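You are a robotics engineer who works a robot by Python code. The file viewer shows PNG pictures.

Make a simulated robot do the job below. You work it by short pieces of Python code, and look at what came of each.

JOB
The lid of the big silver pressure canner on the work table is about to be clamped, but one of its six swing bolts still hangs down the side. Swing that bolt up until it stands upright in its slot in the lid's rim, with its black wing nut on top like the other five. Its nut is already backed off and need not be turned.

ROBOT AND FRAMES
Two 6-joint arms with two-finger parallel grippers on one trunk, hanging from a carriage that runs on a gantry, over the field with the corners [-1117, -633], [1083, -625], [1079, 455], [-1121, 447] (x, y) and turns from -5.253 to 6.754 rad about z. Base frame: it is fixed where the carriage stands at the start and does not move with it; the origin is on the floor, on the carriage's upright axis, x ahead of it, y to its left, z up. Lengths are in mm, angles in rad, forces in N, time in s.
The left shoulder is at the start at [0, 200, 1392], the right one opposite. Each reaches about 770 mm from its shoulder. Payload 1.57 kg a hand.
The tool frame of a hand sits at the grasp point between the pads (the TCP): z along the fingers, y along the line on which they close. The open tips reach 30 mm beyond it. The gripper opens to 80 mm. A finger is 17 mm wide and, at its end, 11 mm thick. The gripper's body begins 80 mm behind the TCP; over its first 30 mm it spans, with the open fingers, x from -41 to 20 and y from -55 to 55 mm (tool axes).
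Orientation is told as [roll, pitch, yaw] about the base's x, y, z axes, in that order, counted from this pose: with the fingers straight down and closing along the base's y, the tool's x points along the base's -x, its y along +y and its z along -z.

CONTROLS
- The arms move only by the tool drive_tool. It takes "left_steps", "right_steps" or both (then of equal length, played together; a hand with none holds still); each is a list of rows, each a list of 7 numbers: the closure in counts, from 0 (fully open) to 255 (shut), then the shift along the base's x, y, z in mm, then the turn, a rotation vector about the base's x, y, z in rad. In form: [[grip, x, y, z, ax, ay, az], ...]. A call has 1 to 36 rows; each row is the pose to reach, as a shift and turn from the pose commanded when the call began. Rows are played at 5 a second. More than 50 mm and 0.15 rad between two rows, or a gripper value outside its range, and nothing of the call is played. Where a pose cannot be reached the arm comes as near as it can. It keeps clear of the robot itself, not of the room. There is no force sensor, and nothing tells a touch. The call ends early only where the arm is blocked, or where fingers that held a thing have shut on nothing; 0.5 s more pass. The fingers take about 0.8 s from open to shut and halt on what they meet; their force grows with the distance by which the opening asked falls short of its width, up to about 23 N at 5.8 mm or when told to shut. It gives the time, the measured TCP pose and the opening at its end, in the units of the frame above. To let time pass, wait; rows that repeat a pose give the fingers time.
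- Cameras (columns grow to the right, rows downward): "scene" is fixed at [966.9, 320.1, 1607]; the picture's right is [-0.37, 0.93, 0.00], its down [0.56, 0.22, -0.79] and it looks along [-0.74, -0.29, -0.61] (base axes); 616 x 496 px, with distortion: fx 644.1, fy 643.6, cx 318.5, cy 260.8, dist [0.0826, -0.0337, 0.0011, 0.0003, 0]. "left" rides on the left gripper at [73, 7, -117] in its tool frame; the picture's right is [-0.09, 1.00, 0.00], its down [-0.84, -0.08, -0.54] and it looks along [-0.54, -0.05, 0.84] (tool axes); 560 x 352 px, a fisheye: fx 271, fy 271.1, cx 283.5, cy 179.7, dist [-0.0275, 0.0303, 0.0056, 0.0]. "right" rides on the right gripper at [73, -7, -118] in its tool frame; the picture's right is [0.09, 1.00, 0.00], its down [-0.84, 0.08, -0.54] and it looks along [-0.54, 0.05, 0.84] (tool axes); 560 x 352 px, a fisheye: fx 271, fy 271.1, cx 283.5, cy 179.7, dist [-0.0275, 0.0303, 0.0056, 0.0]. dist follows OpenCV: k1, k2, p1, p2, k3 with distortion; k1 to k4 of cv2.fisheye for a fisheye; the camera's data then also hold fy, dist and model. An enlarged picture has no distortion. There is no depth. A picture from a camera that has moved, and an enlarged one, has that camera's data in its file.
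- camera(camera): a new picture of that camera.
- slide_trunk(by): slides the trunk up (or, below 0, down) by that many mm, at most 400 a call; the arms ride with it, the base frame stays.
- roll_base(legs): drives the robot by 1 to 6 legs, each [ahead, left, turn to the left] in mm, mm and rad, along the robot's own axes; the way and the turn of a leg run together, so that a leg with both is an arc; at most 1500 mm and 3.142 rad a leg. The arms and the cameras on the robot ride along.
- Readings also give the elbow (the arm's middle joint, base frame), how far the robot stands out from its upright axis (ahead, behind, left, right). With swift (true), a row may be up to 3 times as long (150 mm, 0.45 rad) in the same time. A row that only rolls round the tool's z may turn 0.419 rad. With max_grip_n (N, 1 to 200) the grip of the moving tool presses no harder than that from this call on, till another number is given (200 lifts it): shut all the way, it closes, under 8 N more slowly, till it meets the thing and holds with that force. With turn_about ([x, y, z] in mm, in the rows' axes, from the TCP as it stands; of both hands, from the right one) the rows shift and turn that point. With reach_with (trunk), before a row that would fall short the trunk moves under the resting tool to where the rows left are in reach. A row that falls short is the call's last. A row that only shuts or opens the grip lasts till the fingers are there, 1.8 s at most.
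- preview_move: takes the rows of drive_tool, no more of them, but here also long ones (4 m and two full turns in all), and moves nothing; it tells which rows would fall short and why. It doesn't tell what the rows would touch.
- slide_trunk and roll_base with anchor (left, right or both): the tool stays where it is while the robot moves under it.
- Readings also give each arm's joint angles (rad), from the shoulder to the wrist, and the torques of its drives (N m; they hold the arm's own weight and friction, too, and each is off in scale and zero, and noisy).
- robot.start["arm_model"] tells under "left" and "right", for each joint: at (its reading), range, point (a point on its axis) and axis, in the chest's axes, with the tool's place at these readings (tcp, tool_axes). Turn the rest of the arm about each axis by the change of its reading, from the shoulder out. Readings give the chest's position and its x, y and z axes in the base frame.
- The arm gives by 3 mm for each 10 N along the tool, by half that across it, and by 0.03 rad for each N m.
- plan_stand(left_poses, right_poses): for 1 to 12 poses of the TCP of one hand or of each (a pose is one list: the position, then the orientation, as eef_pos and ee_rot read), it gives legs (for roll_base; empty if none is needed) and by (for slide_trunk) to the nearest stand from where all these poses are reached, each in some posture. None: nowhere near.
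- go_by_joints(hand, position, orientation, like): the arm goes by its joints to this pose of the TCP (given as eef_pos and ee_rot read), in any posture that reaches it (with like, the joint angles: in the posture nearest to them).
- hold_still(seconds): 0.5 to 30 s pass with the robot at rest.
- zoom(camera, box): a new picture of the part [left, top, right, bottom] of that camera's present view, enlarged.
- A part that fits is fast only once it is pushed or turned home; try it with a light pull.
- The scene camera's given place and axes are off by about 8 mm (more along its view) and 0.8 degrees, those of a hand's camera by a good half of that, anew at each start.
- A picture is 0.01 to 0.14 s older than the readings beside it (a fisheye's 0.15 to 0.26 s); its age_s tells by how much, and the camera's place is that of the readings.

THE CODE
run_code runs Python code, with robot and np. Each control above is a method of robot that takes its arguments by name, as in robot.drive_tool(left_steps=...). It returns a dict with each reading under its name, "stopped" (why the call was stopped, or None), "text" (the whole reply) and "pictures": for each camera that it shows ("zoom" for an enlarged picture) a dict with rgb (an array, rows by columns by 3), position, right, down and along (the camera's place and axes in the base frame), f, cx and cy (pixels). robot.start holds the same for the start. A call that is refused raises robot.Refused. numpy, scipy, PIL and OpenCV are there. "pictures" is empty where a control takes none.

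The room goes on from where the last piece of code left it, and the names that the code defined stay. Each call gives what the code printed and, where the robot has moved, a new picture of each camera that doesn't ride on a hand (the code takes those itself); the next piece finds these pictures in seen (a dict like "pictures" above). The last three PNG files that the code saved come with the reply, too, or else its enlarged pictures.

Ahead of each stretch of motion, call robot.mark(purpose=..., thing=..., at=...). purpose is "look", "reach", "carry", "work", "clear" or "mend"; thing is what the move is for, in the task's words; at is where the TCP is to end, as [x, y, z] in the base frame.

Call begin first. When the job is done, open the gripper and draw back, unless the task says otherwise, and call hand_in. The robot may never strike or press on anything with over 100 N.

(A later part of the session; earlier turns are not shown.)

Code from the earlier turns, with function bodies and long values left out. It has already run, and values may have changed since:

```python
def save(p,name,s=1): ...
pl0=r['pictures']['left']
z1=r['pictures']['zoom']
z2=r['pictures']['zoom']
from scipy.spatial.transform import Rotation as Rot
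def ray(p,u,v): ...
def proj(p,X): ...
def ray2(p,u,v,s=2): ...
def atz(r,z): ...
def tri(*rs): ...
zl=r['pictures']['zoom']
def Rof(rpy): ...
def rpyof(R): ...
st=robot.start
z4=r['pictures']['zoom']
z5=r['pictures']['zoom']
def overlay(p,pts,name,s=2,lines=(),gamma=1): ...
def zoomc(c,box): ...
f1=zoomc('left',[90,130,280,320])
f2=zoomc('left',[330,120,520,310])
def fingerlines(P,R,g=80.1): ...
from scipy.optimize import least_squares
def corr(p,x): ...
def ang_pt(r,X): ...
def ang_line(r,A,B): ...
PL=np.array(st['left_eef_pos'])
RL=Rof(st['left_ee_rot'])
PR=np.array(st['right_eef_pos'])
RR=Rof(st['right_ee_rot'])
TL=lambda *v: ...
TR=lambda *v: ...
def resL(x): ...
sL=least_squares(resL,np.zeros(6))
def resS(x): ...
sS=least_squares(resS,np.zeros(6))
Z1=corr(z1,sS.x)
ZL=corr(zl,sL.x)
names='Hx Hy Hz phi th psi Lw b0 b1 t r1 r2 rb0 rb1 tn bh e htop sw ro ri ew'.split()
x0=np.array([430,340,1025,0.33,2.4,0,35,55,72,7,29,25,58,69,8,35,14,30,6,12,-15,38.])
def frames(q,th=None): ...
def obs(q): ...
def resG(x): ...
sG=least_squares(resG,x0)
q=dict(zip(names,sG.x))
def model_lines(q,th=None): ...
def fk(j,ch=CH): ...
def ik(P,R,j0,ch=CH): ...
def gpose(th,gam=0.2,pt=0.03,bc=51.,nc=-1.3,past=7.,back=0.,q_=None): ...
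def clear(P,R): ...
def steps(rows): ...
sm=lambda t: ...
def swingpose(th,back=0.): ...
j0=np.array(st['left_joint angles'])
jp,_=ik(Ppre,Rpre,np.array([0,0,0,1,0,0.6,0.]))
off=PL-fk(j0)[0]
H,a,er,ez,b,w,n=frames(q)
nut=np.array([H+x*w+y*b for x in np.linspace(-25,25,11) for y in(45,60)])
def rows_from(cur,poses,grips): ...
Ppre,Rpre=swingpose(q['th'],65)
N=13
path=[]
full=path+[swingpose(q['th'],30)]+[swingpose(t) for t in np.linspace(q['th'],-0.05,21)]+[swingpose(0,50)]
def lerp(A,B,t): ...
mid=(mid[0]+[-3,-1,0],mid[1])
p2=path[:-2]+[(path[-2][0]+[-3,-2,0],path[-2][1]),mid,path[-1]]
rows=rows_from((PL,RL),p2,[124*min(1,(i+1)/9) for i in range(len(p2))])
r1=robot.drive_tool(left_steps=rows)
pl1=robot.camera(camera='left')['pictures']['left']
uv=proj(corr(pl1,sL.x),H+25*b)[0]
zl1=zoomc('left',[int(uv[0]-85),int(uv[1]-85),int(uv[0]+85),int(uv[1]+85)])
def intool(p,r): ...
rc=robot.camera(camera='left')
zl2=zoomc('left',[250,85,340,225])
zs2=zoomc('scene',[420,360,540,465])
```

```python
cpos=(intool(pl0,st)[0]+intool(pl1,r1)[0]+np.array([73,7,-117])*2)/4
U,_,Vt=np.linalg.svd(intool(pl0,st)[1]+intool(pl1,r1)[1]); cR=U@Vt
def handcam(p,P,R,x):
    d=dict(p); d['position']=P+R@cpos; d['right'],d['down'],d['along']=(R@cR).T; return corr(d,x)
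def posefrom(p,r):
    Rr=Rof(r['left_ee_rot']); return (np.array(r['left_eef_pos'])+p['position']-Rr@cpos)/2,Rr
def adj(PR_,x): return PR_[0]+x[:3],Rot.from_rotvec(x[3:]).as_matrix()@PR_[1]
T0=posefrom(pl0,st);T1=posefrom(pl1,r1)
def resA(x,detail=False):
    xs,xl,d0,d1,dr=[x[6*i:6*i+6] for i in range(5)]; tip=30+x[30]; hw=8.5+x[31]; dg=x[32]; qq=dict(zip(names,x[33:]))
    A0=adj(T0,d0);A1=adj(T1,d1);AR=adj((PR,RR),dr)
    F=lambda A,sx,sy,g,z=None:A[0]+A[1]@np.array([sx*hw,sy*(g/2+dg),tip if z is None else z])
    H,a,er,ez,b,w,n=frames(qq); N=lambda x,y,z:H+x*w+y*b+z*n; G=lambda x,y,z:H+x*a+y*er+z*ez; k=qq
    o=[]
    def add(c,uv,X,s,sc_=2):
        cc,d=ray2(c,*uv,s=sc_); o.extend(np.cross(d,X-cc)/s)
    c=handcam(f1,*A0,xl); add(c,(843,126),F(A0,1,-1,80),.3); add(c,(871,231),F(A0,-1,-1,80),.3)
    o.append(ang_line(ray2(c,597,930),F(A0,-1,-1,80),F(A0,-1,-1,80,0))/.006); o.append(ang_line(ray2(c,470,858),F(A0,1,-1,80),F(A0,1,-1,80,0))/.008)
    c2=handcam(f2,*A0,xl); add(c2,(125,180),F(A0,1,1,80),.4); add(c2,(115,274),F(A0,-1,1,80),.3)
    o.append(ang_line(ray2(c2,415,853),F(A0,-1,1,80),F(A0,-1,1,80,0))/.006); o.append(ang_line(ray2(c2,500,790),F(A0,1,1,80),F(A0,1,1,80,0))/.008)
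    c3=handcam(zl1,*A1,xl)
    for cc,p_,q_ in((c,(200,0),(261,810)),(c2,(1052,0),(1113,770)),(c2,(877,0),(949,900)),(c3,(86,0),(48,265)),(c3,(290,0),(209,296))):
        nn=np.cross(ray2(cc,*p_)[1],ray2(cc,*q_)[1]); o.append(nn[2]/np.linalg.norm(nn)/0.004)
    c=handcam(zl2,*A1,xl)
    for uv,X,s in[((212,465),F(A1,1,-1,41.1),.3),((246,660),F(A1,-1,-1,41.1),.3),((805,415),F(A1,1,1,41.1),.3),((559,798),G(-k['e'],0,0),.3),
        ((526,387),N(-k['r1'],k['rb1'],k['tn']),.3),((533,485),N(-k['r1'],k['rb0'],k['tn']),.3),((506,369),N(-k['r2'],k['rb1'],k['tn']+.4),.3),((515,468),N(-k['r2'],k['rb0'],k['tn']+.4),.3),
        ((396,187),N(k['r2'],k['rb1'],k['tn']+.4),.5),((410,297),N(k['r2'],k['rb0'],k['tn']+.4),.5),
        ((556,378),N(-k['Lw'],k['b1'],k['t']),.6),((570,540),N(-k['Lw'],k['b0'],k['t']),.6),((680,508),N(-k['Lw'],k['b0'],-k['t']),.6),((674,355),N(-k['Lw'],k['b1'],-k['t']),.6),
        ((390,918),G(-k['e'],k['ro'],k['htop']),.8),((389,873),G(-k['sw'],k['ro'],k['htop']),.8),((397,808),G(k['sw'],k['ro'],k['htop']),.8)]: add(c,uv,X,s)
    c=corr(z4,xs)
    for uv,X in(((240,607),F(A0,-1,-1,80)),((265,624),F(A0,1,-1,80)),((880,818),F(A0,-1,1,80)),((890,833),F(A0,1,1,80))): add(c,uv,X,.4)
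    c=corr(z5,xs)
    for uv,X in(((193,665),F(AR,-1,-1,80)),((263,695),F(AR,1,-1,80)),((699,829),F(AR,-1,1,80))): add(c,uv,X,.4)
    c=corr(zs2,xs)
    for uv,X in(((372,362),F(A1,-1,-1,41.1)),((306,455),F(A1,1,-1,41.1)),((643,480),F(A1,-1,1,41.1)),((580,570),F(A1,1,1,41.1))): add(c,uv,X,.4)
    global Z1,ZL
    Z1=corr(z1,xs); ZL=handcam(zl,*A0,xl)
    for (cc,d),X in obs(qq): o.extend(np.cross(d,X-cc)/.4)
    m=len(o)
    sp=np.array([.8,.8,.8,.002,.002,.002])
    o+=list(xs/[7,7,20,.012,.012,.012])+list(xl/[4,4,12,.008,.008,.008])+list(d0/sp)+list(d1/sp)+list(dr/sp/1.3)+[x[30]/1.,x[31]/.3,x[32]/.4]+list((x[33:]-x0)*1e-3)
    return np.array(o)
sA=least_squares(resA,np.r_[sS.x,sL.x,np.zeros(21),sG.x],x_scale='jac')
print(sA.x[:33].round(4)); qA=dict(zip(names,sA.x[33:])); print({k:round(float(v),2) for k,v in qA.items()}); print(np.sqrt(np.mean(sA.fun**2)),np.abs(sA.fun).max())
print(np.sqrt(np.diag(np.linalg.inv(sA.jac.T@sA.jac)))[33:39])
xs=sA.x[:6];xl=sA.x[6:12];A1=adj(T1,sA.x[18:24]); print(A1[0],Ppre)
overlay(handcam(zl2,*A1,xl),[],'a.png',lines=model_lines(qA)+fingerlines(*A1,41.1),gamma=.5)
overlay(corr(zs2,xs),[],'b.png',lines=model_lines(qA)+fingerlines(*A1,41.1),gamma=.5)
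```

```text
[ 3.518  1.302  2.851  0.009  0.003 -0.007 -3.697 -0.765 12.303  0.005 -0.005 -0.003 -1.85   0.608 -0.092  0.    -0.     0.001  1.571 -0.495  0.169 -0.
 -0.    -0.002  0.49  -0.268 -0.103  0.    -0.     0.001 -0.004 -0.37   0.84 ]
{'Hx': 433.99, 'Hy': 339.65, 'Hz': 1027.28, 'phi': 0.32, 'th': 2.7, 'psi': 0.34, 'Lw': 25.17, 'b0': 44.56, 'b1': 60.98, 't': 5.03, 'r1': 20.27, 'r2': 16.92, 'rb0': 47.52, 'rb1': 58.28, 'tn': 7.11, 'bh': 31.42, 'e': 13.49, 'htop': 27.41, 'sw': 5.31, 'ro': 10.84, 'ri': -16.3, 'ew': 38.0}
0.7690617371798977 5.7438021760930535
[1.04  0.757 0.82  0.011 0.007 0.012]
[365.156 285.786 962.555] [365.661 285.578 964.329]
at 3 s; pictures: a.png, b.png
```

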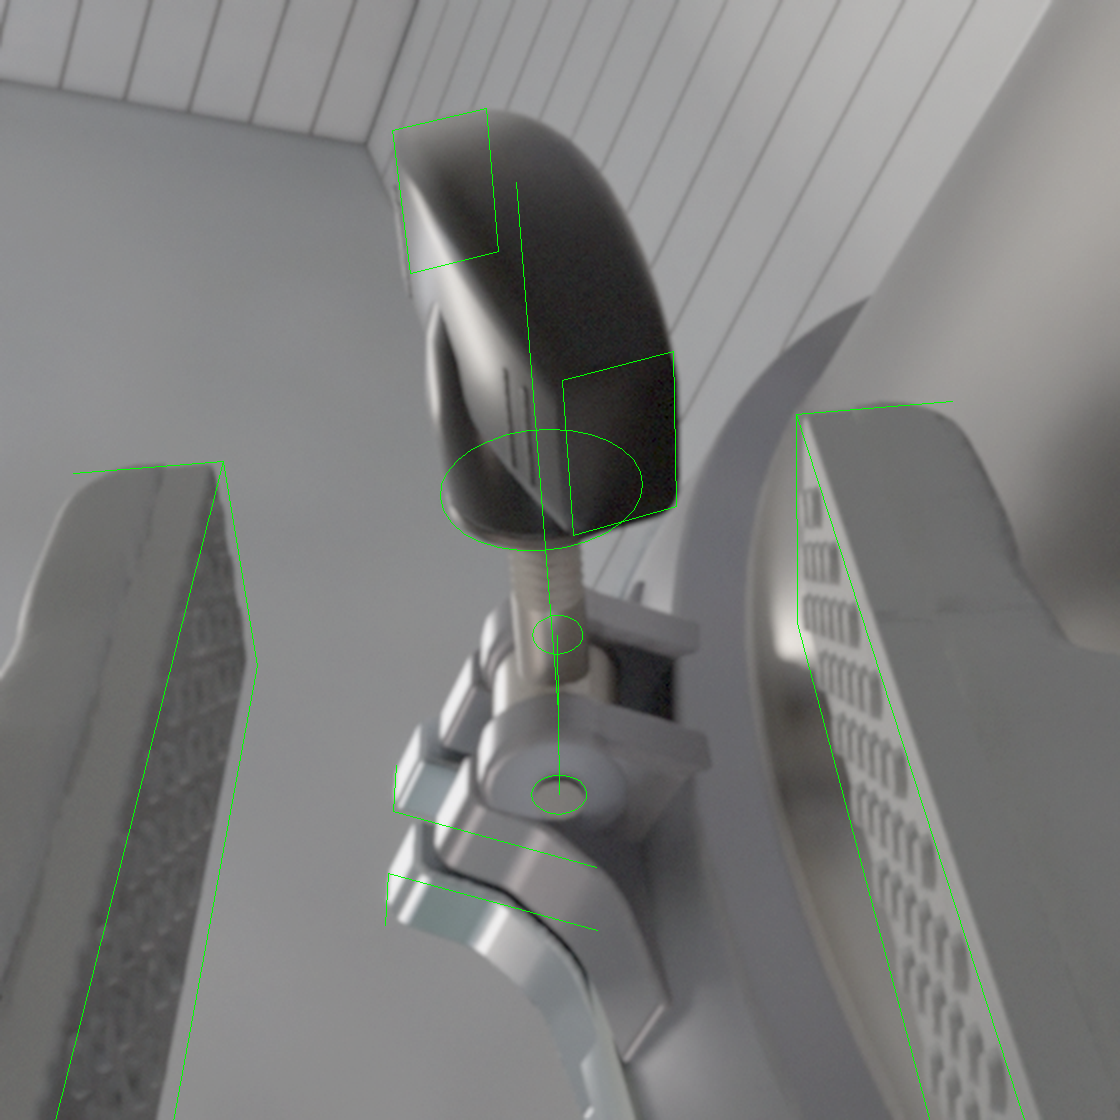

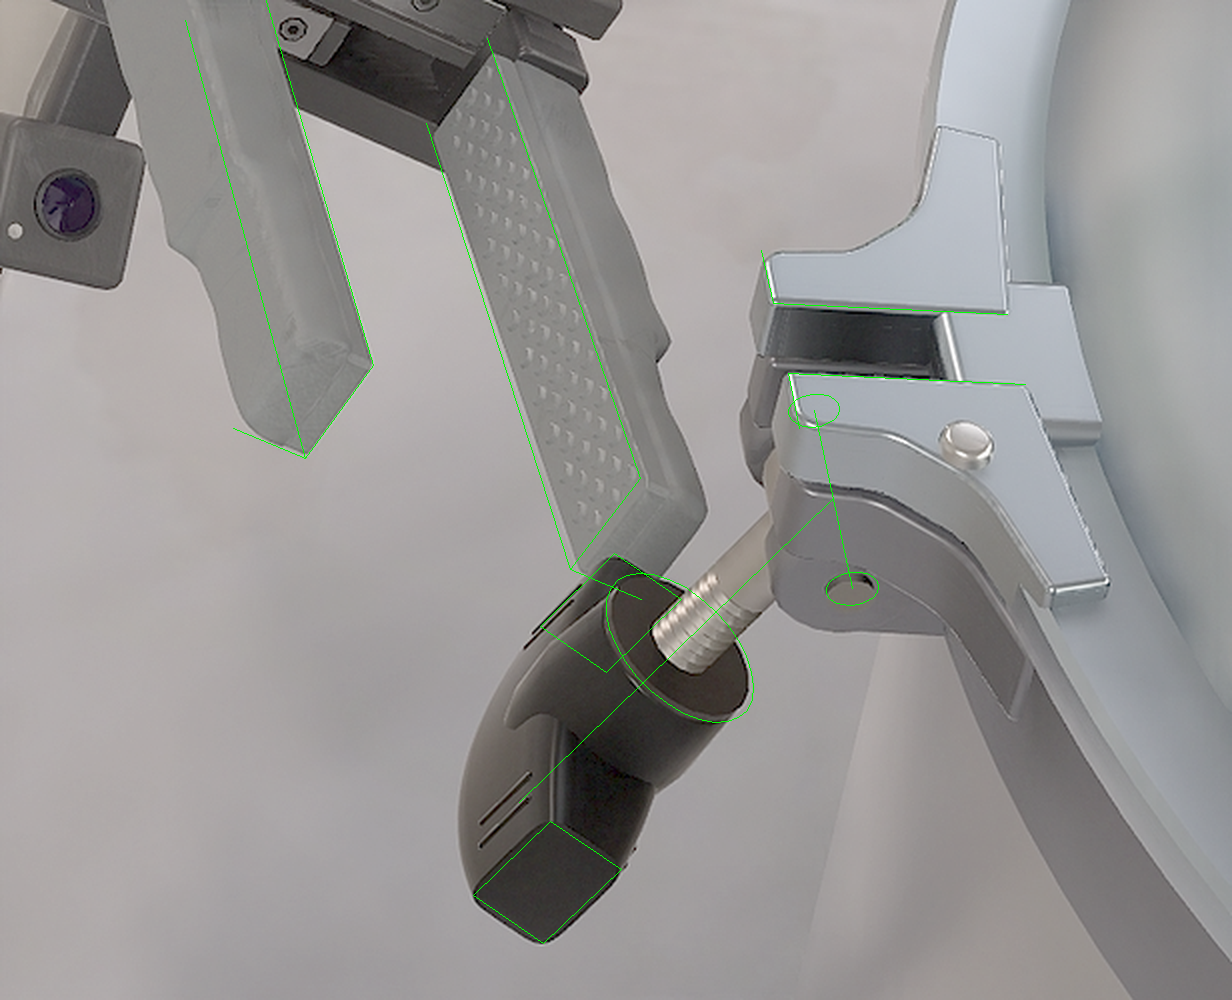

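```python
q=qA; H,a,er,ez,b,w,n=frames(q); CC=(H-175*er)[:2]
cmd=(Ppre-np.array([0.5,-0.2,1.3]),Rpre)
def swingpose(th,back=0.):
    u=sm((q['th']-th)/2.0)
    return gpose(th,0.2,pt=0.03+0.27*u,bc=52.,nc=-1.3*(1-u),back=back)
G0=swingpose(q['th']); print(G0[0],clear(*G0))
poses=[swingpose(q['th'],d) for d in(50,33,16,5,0,0)]
rows=rows_from(cmd,poses,[124]*5+[255]); print(steps(rows))
robot.mark(purpose='reach',thing='wing nut of the hanging swing bolt',at=[float(v) for v in G0[0]])
r2=robot.drive_tool(left_steps=rows,max_grip_n=8); print(r2['text'][:420]); cmd=G0
A2=(np.array(r2['left_eef_pos']),Rof(r2['left_ee_rot']))
zl3=zoomc('left',[200,100,370,270]); overlay(handcam(zl3,*A2,xl),[],'a.png',lines=model_lines(q),gamma=.5)
zs3=zoomc('scene',[420,360,540,465]); overlay(corr(zs3,xs),[],'b.png',lines=model_lines(q),gamma=.5)
```

```text
[419.795 311.159 975.334] (17, 69)
(np.float64(17.000000000000025), 0.007659531650116982)
clock: 7.5
left_eef_pos: [420.8, 308.7, 976.9]
left_ee_rot: [-2.001, -1.083, 2.335]
left_finger_gap: 19.3
left_joint angles: [0.133, 0.019, 0.0, 0.974, 0.339, 0.81, 0.162]
left_joint torques: [1.57, 4.48, -0.24, 2.87, 0.76, 0.77, -0.02]
left_elbow: [39.4, 205.2, 1090.9]
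right_eef_pos: [519.1, -200.2, 1041.8]
right_ee_rot: [0.0, -1.002, 0.002]
right_finger_gap: 80.2
right_joint angles: [0.0, 0.223, 0.0, 1.737, 0.0, -0
at 8 s; pictures: scene, a.png, b.png
```

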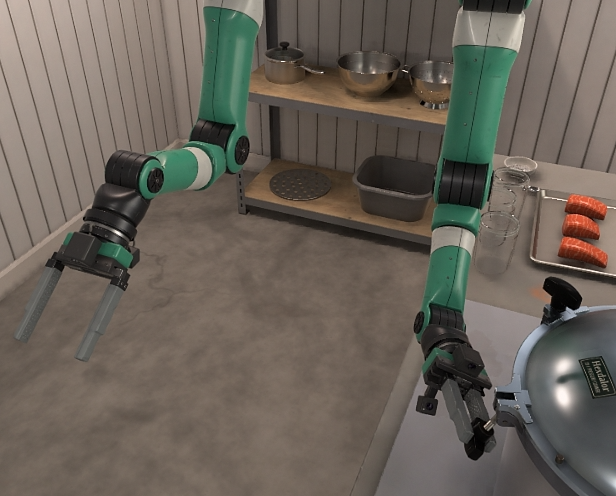

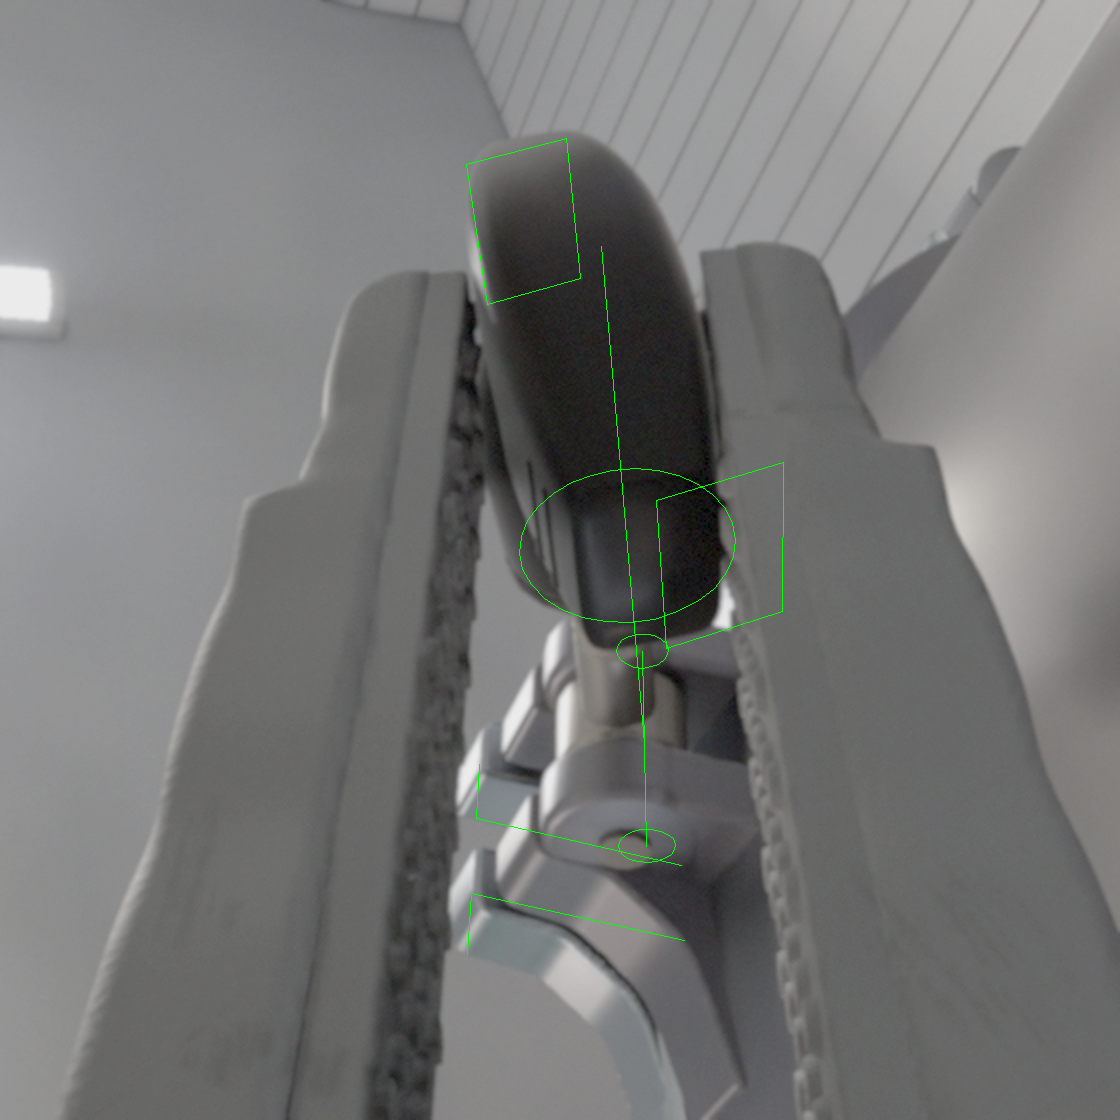

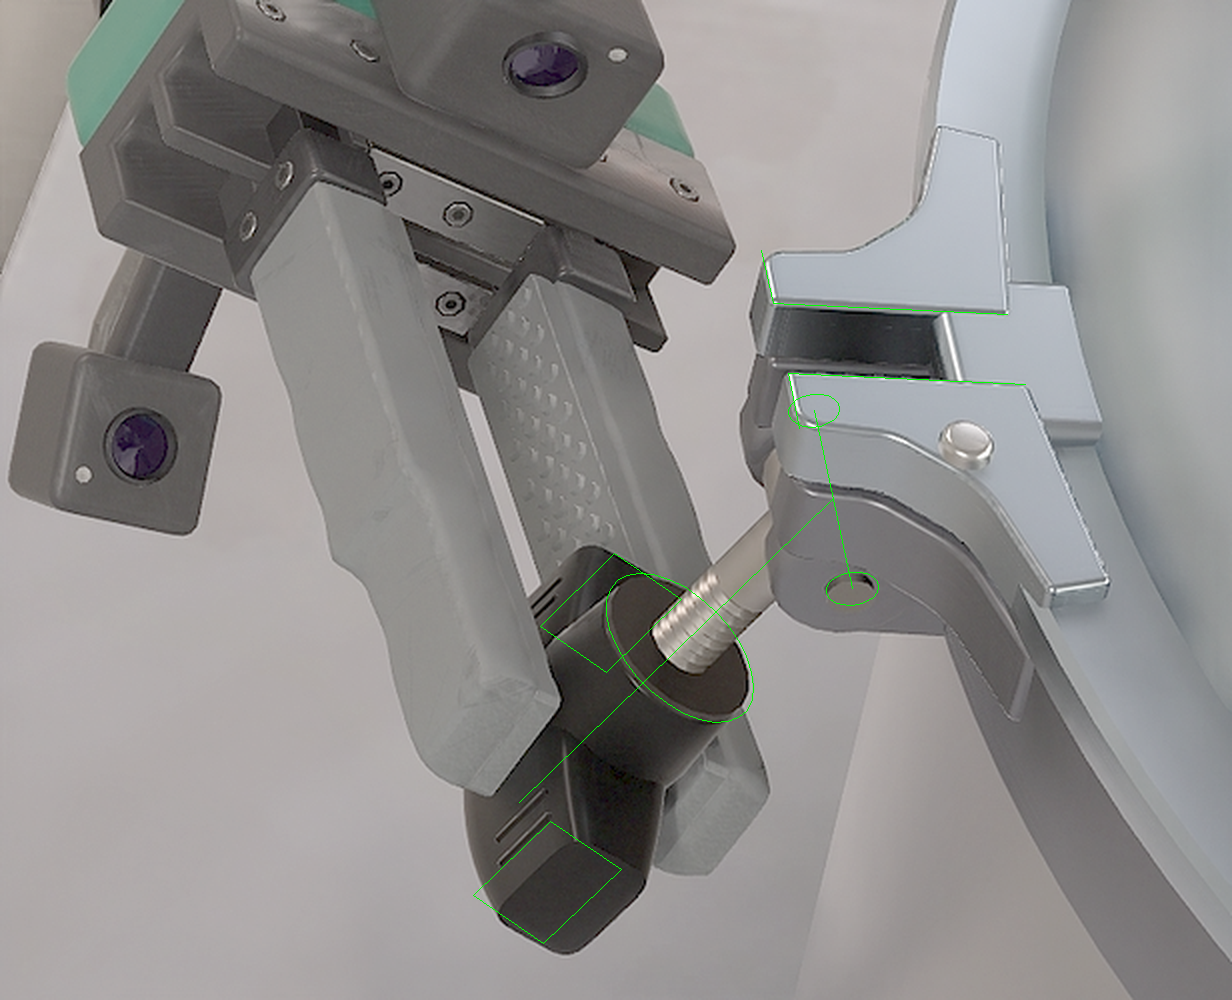

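```python
Z2=corr(z2,xs)
def resN(x):
    k=dict(q); k.update(Hx=x[0],Hy=x[1],phi=x[2],th=x[3],psi=x[4]); db=x[5]
    H,a,er,ez,b,w,n=frames(k); N=lambda x,y,z:H+x*w+(y+db)*b+z*n; G=lambda x,y,z:H+x*a+y*er+z*ez; o=[]
    for uv,X in[((590,703),G(k['sw'],k['ri'],k['htop'])),((675,668),G(-k['sw'],k['ri'],k['htop'])),((408,546),G(k['sw'],k['ro'],k['htop'])),
      ((363,371),N(-k['r1'],k['rb0'],-k['tn'])),((385,390),N(-k['r2'],k['rb0'],-k['tn']-.4)),((632,571),N(k['r2'],k['rb0'],-k['tn']-.4)),((661,590),N(k['r1'],k['rb0'],-k['tn'])),
      ((384,287),N(-k['r1'],k['rb1'],-k['tn'])),((405,308),N(-k['r2'],k['rb1'],-k['tn']-.4)),((655,487),N(k['r2'],k['rb1'],-k['tn']-.4)),((686,506),N(k['r1'],k['rb1'],-k['tn'])),
      ((334,356),N(-k['Lw'],k['b0'],-k['t'])),((714,634),N(k['Lw'],k['b0'],-k['t'])),((820,473),N(k['Lw'],k['b1'],k['t']))]:
        c,d=ray2(Z2,*uv); o+=list(np.cross(d,X-c))
    return o
s=least_squares(resN,[265,378,-0.73,0,1.6,0]); print(s.x,np.abs(s.fun).max(),np.sqrt(np.diag(np.linalg.inv(s.jac.T@s.jac)))*.3)
print('slot back',(atz(ray2(corr(z1,xs),725,205),H[2]+q['htop']-2)-H)@er)
def swingpose(th,back=0.):
    u=sm((q['th']-th)/2.0)
    return gpose(th,0.2,pt=0.03+0.17*u,bc=52.,nc=-1.3*(1-sm((q['th']-th)/0.3)),back=back)
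NS=25; t=np.arange(1,NS+1)/NS; v=np.minimum(1,np.minimum(np.arange(1,NS+1)/3,np.arange(NS,0,-1)/5)); ths=q['th']+(-0.01-q['th'])*np.cumsum(v)/v.sum()
poses=[swingpose(x) for x in ths]; rows=rows_from(cmd,poses,[255]*NS); print(steps(rows),[clear(*p) for p in poses[::4]])
print(robot.preview_move(left_steps=rows)['text'])
```

```text
[257.459 377.12   -0.737   0.009   1.643  -1.979] 0.42975741489530606 [0.287 0.166 0.016 0.004 0.016 0.271]
slot back -9.496779199617496
(np.float64(7.553797734513016), 0.1240814832242225) [(18, 72), (40, 95), (66, 107), (62, 93), (47, 74), (29, 52), (19, 41)]
every row is in reach
at 8 s; pictures: scene
```

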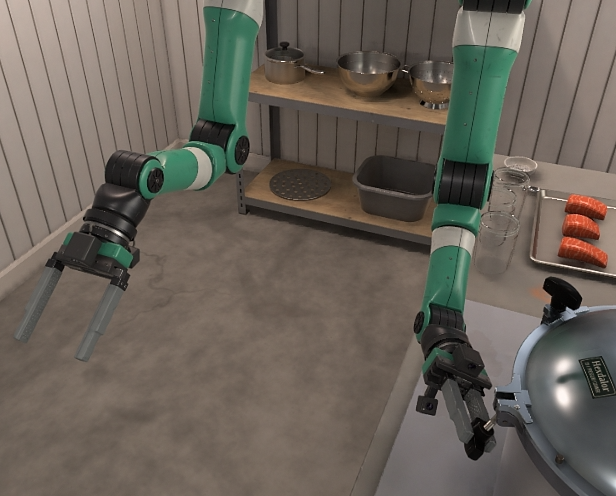

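```python
robot.mark(purpose='work',thing='swing bolt, up into its slot in the lid rim',at=[float(v) for v in poses[-1][0]])
r3=robot.drive_tool(left_steps=rows); print(r3['stopped'],r3['text'][:330]); cmd=poses[-1]; print(cmd[0],rpyof(cmd[1]))
A3=(np.array(r3['left_eef_pos']),Rof(r3['left_ee_rot']))
zl4=zoomc('left',[200,100,370,270]); overlay(handcam(zl4,*A3,xl),[],'a.png',lines=model_lines(q,0),gamma=.5)
zs4=zoomc('scene',[450,335,570,440]); overlay(corr(zs4,xs),[],'b.png',lines=model_lines(q,0),gamma=.5)
```

```text
None clock: 13.1
left_eef_pos: [415.2, 327.4, 1085.2]
left_ee_rot: [0.061, 1.368, -2.566]
left_finger_gap: 19.3
left_joint angles: [0.091, -0.143, 0.0, 2.033, 2.435, 0.668, 0.693]
left_joint torques: [2.51, 2.96, -0.05, 5.44, -0.84, 0.06, 0.0]
left_elbow: [-12.4, 196.1, 1089.0]
right_eef_pos: [519.8, -200.6, 1042.1]
right_ee_rot: [0.
[ 414.297  328.912 1083.889] [ 0.049  1.369 -2.57 ]
at 13 s; pictures: scene, a.png, b.png
```

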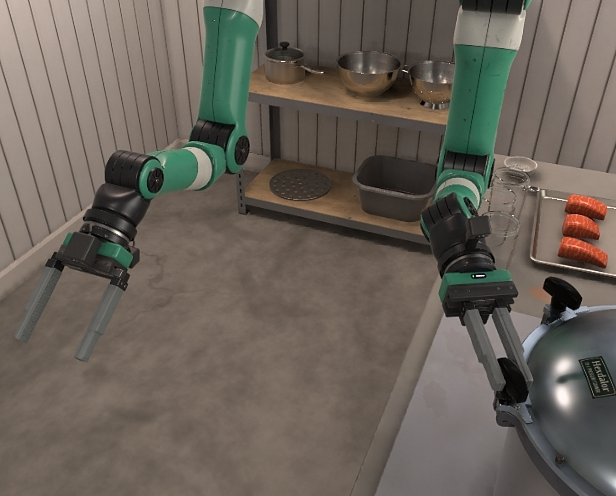

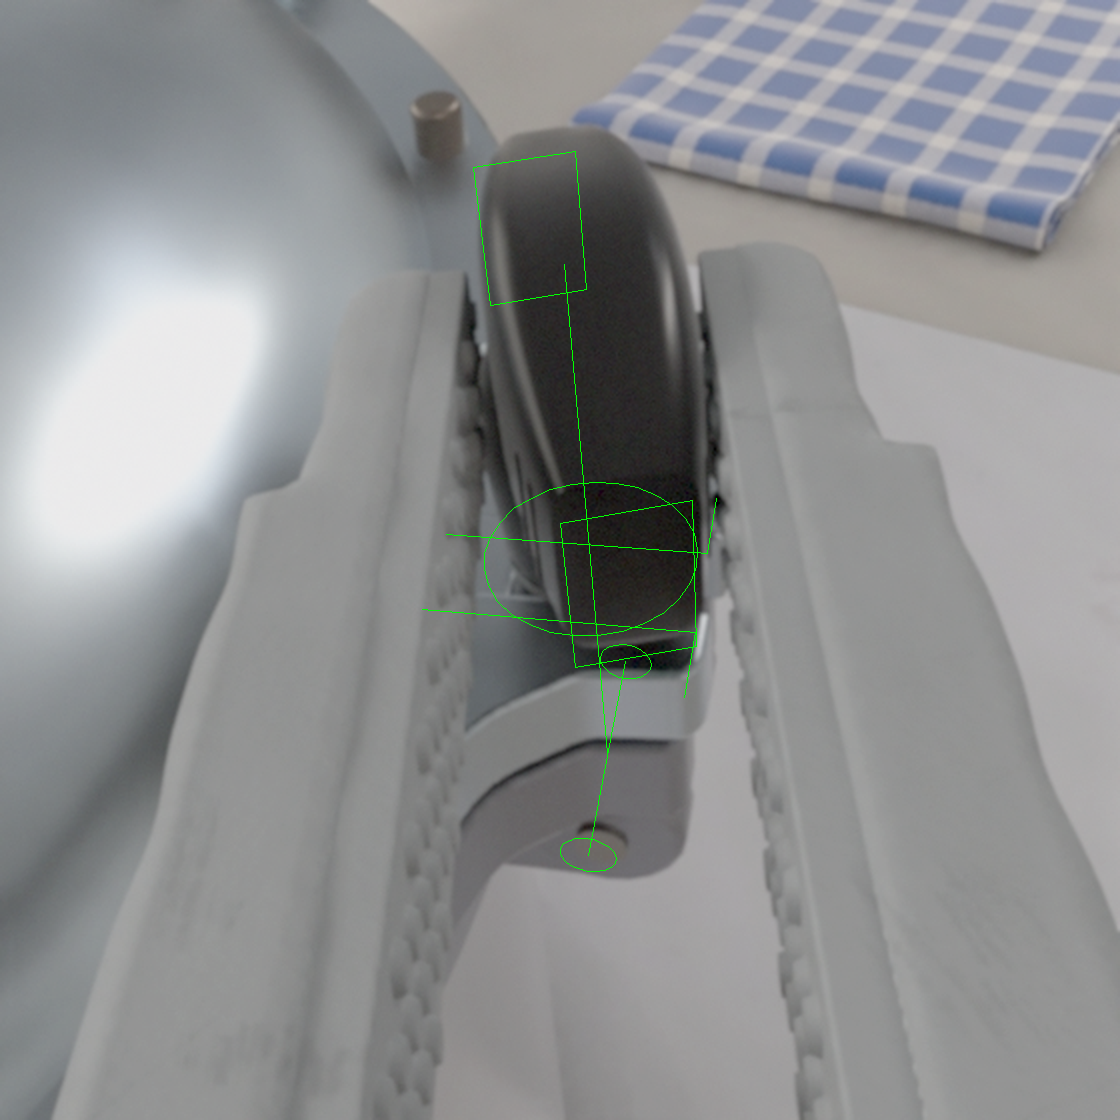

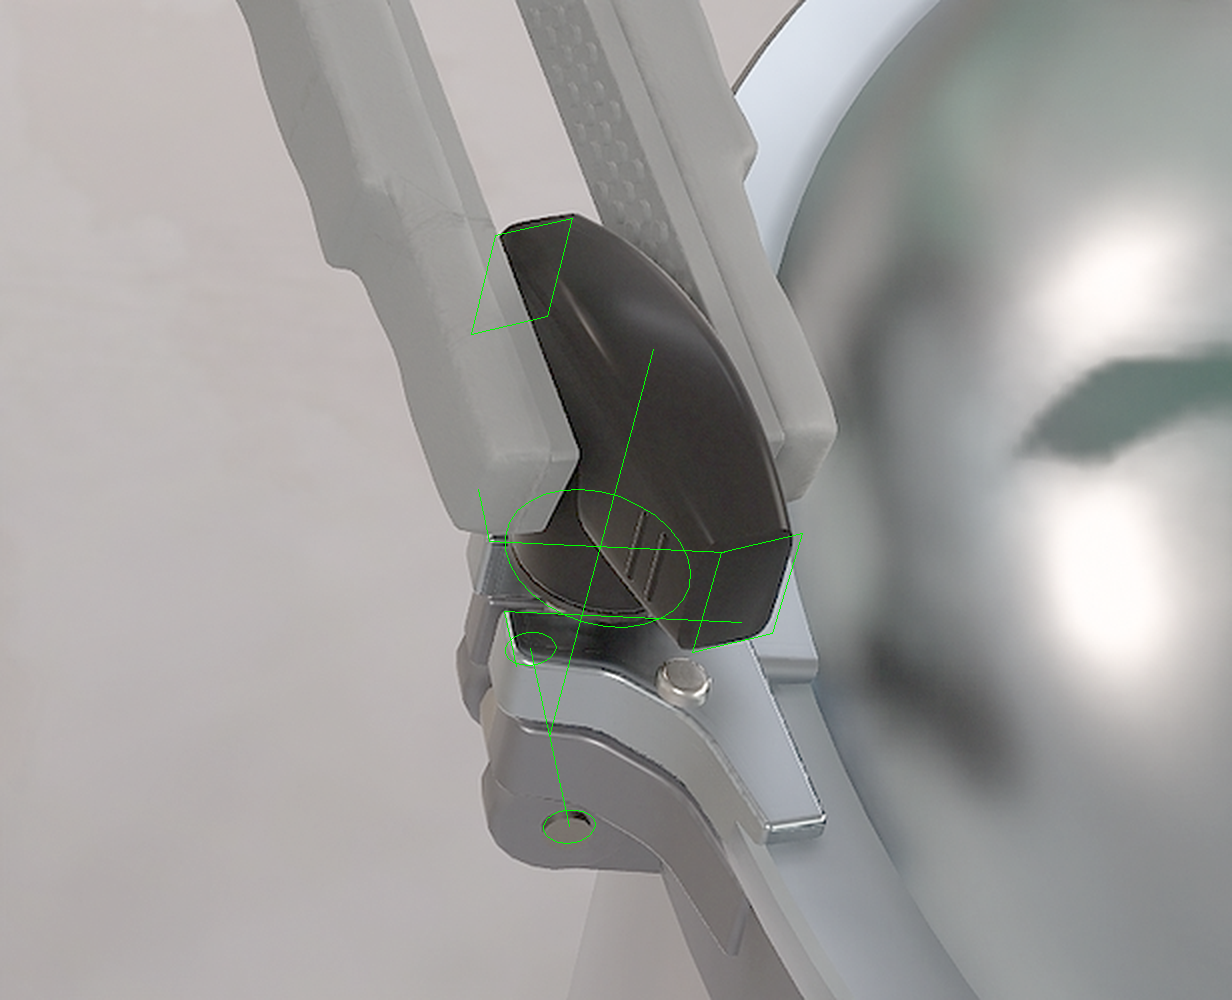

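```python
zt=cmd[1][:,2]; Pend=cmd[0]-zt*60+er*65+np.array([0,0,65.])
robot.mark(purpose='clear',thing='wing nut of the swing bolt',at=[float(v) for v in Pend])
r4=robot.drive_tool(left_steps=[[146,0,0,0,0,0,0]]); print(r4['stopped'],r4['text'][:200])
zs5=zoomc('scene',[450,335,570,440]); overlay(corr(zs5,xs),[],'b.png',lines=model_lines(q,0),gamma=.5)
overlay(robot.camera(camera='left')['pictures']['left'],[],'a.png',gamma=.7)
```

```text
None clock: 13.6
left_eef_pos: [413.4, 329.8, 1085.2]
left_ee_rot: [0.072, 1.367, -2.548]
left_finger_gap: 34.1
left_joint angles: [0.089, -0.145, 0.0, 2.039, 2.428, 0.677, 0.702]
left_joint torques: [-0.7
at 14 s; pictures: scene, b.png, a.png
```

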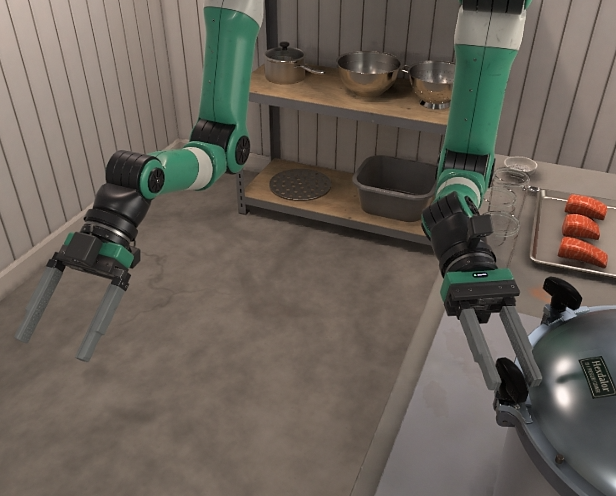

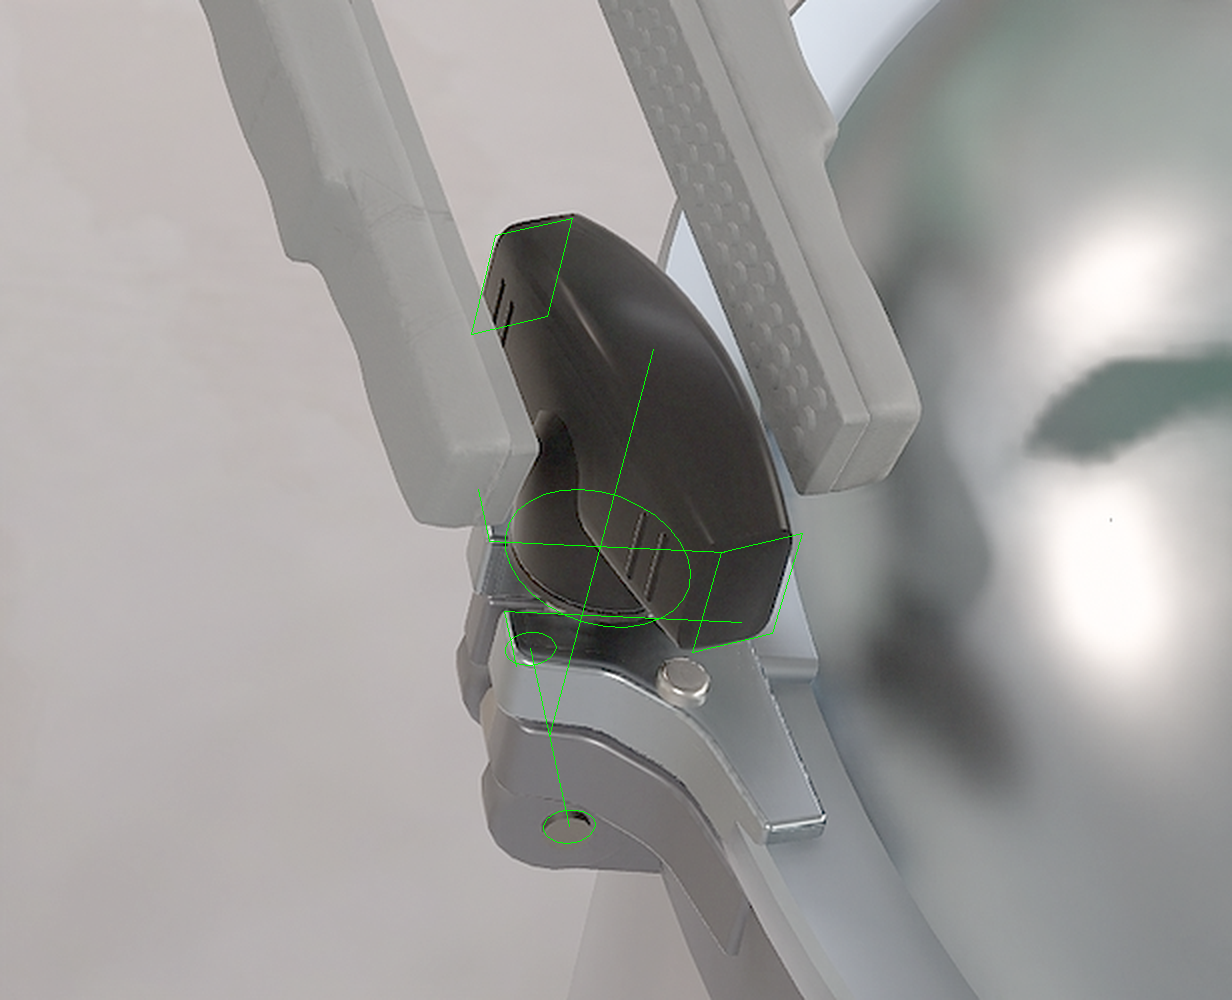

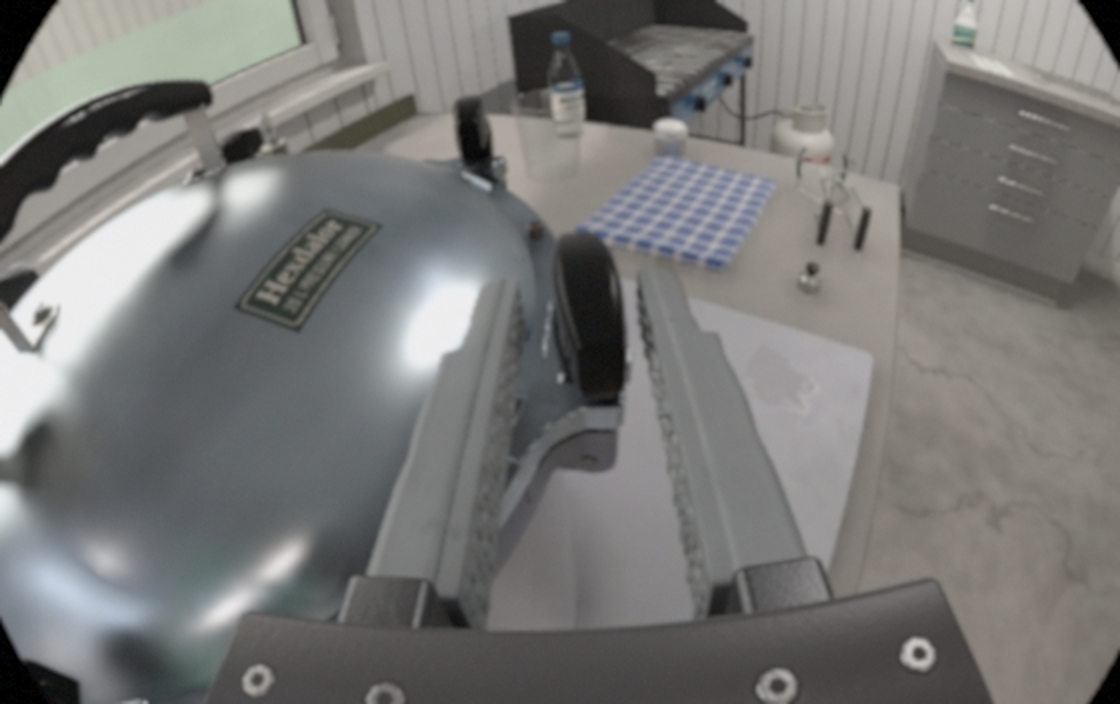

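```python
way=[(8,1,2,146),(24,2,10,146),(42,4,26,146),(54,18,45,100),(59,42,58,40),(60,60,64,0),(60,65,65,0)]
poses=[(cmd[0]-zt*d+er*o+np.array([0,0,u]),cmd[1]) for d,o,u,g in way]
rows=rows_from(cmd,poses,[x[3] for x in way]); pv=robot.preview_move(left_steps=rows)['text']; print(pv,steps(rows))
if 'every row' in pv:
    r5=robot.drive_tool(left_steps=rows); cmd=poses[-1]; print(r5['stopped'],r5['text'][:200])
    zs6=zoomc('scene',[450,335,570,440]); overlay(corr(zs6,xs),[],'b.png',lines=model_lines(q,0),gamma=.5)
    pl5=robot.camera(camera='left')['pictures']['left']; overlay(pl5,[],'a.png',gamma=.7)
    uv=proj(corr(pl5,xl),H+[0,0,30])[0]; print(uv)
    overlay(zoomc('scene',[306,146,616,496]),[],'c.png')
```

```text
every row is in reach (np.float64(29.278456872540033), 0.0)
None clock: 15.5
left_eef_pos: [384.6, 238.3, 1159.6]
left_ee_rot: [0.054, 1.368, -2.566]
left_finger_gap: 79.6
left_joint angles: [-0.353, -0.108, 0.0, 2.342, 2.199, 1.192, 0.721]
left_joint torques: [-0.
[231.914 191.055]
at 15 s; pictures: scene, b.png, a.png, c.png
```

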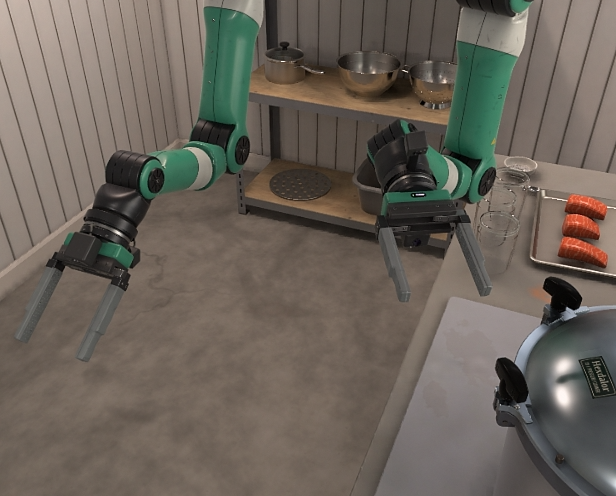

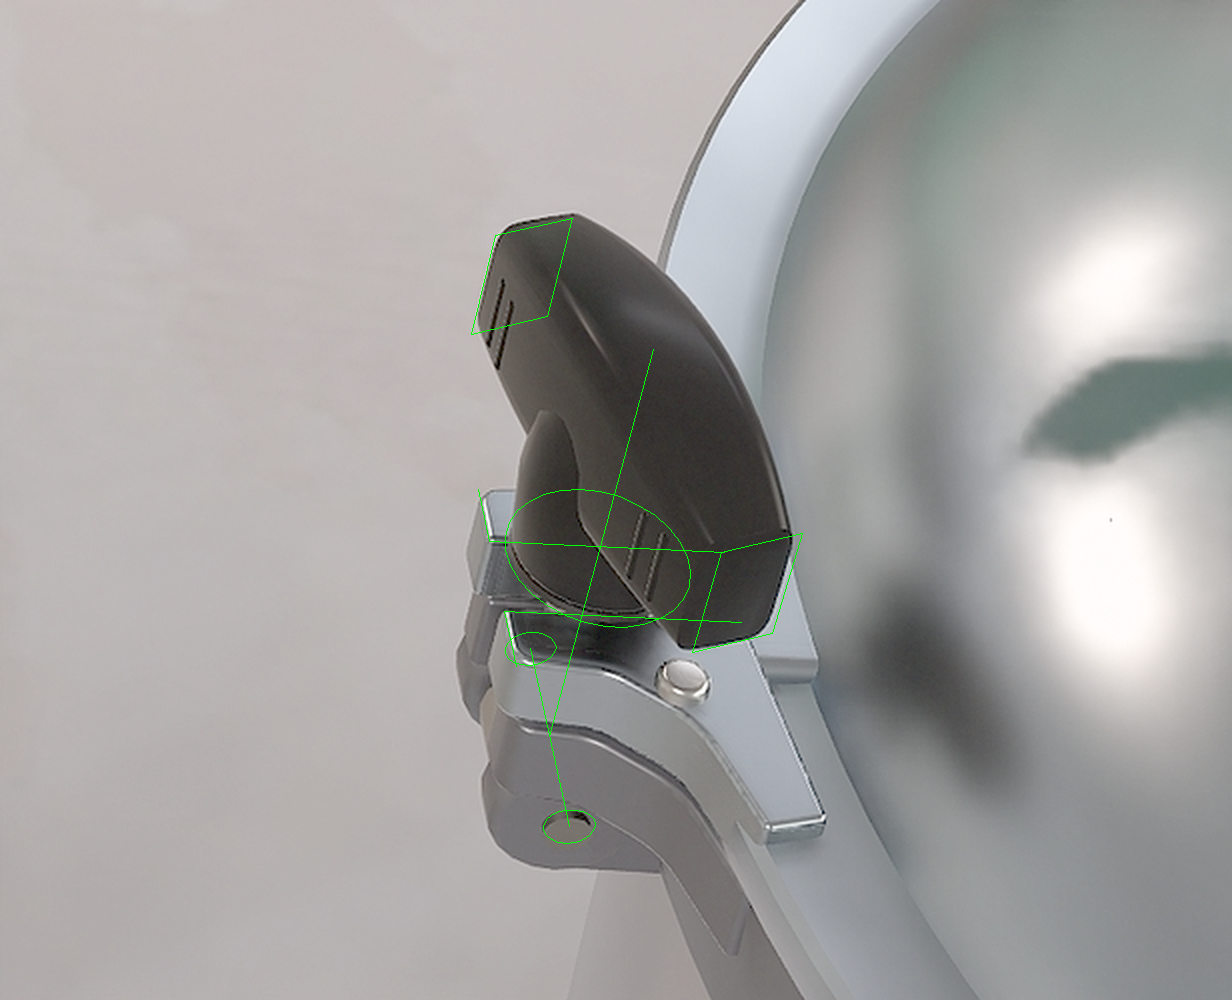

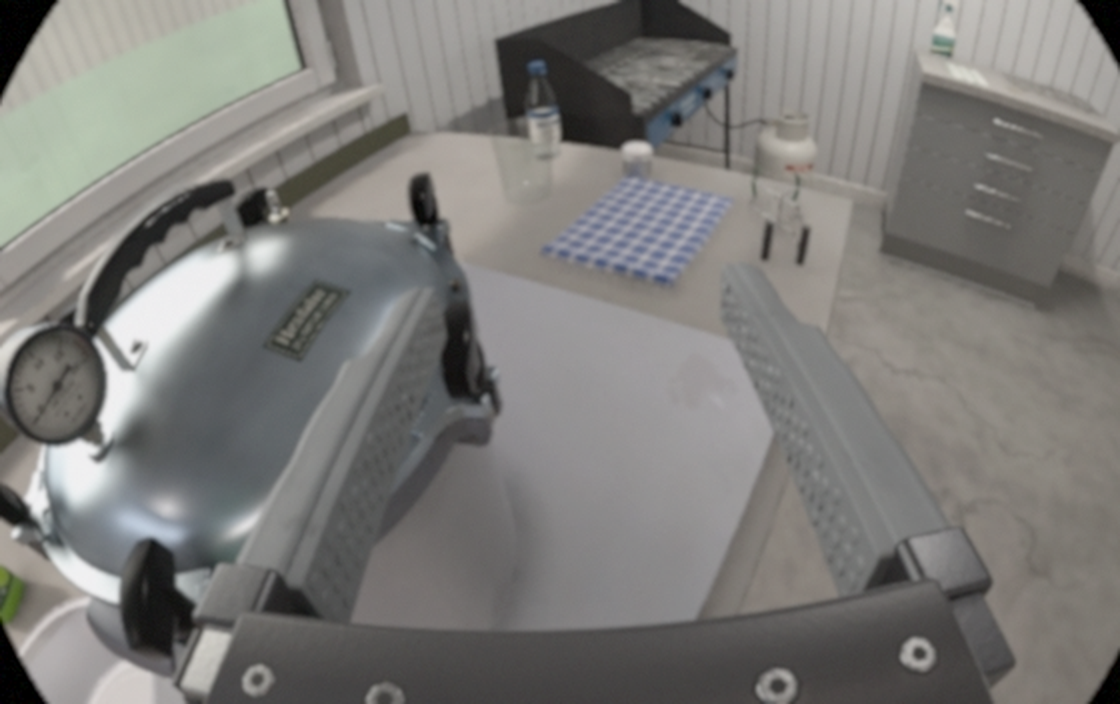

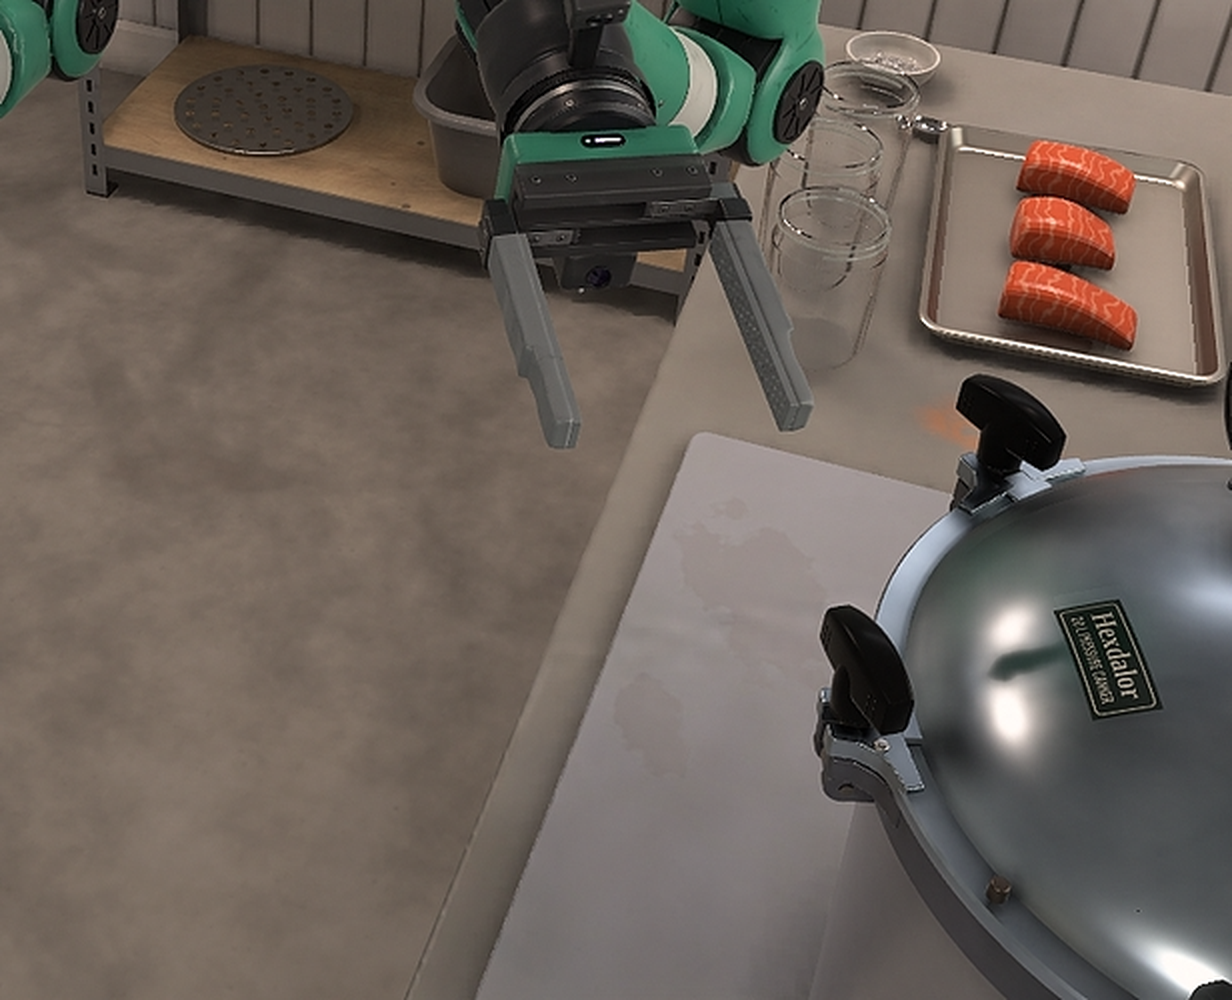

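Request:
hand_in()

```text
Handed in.
```

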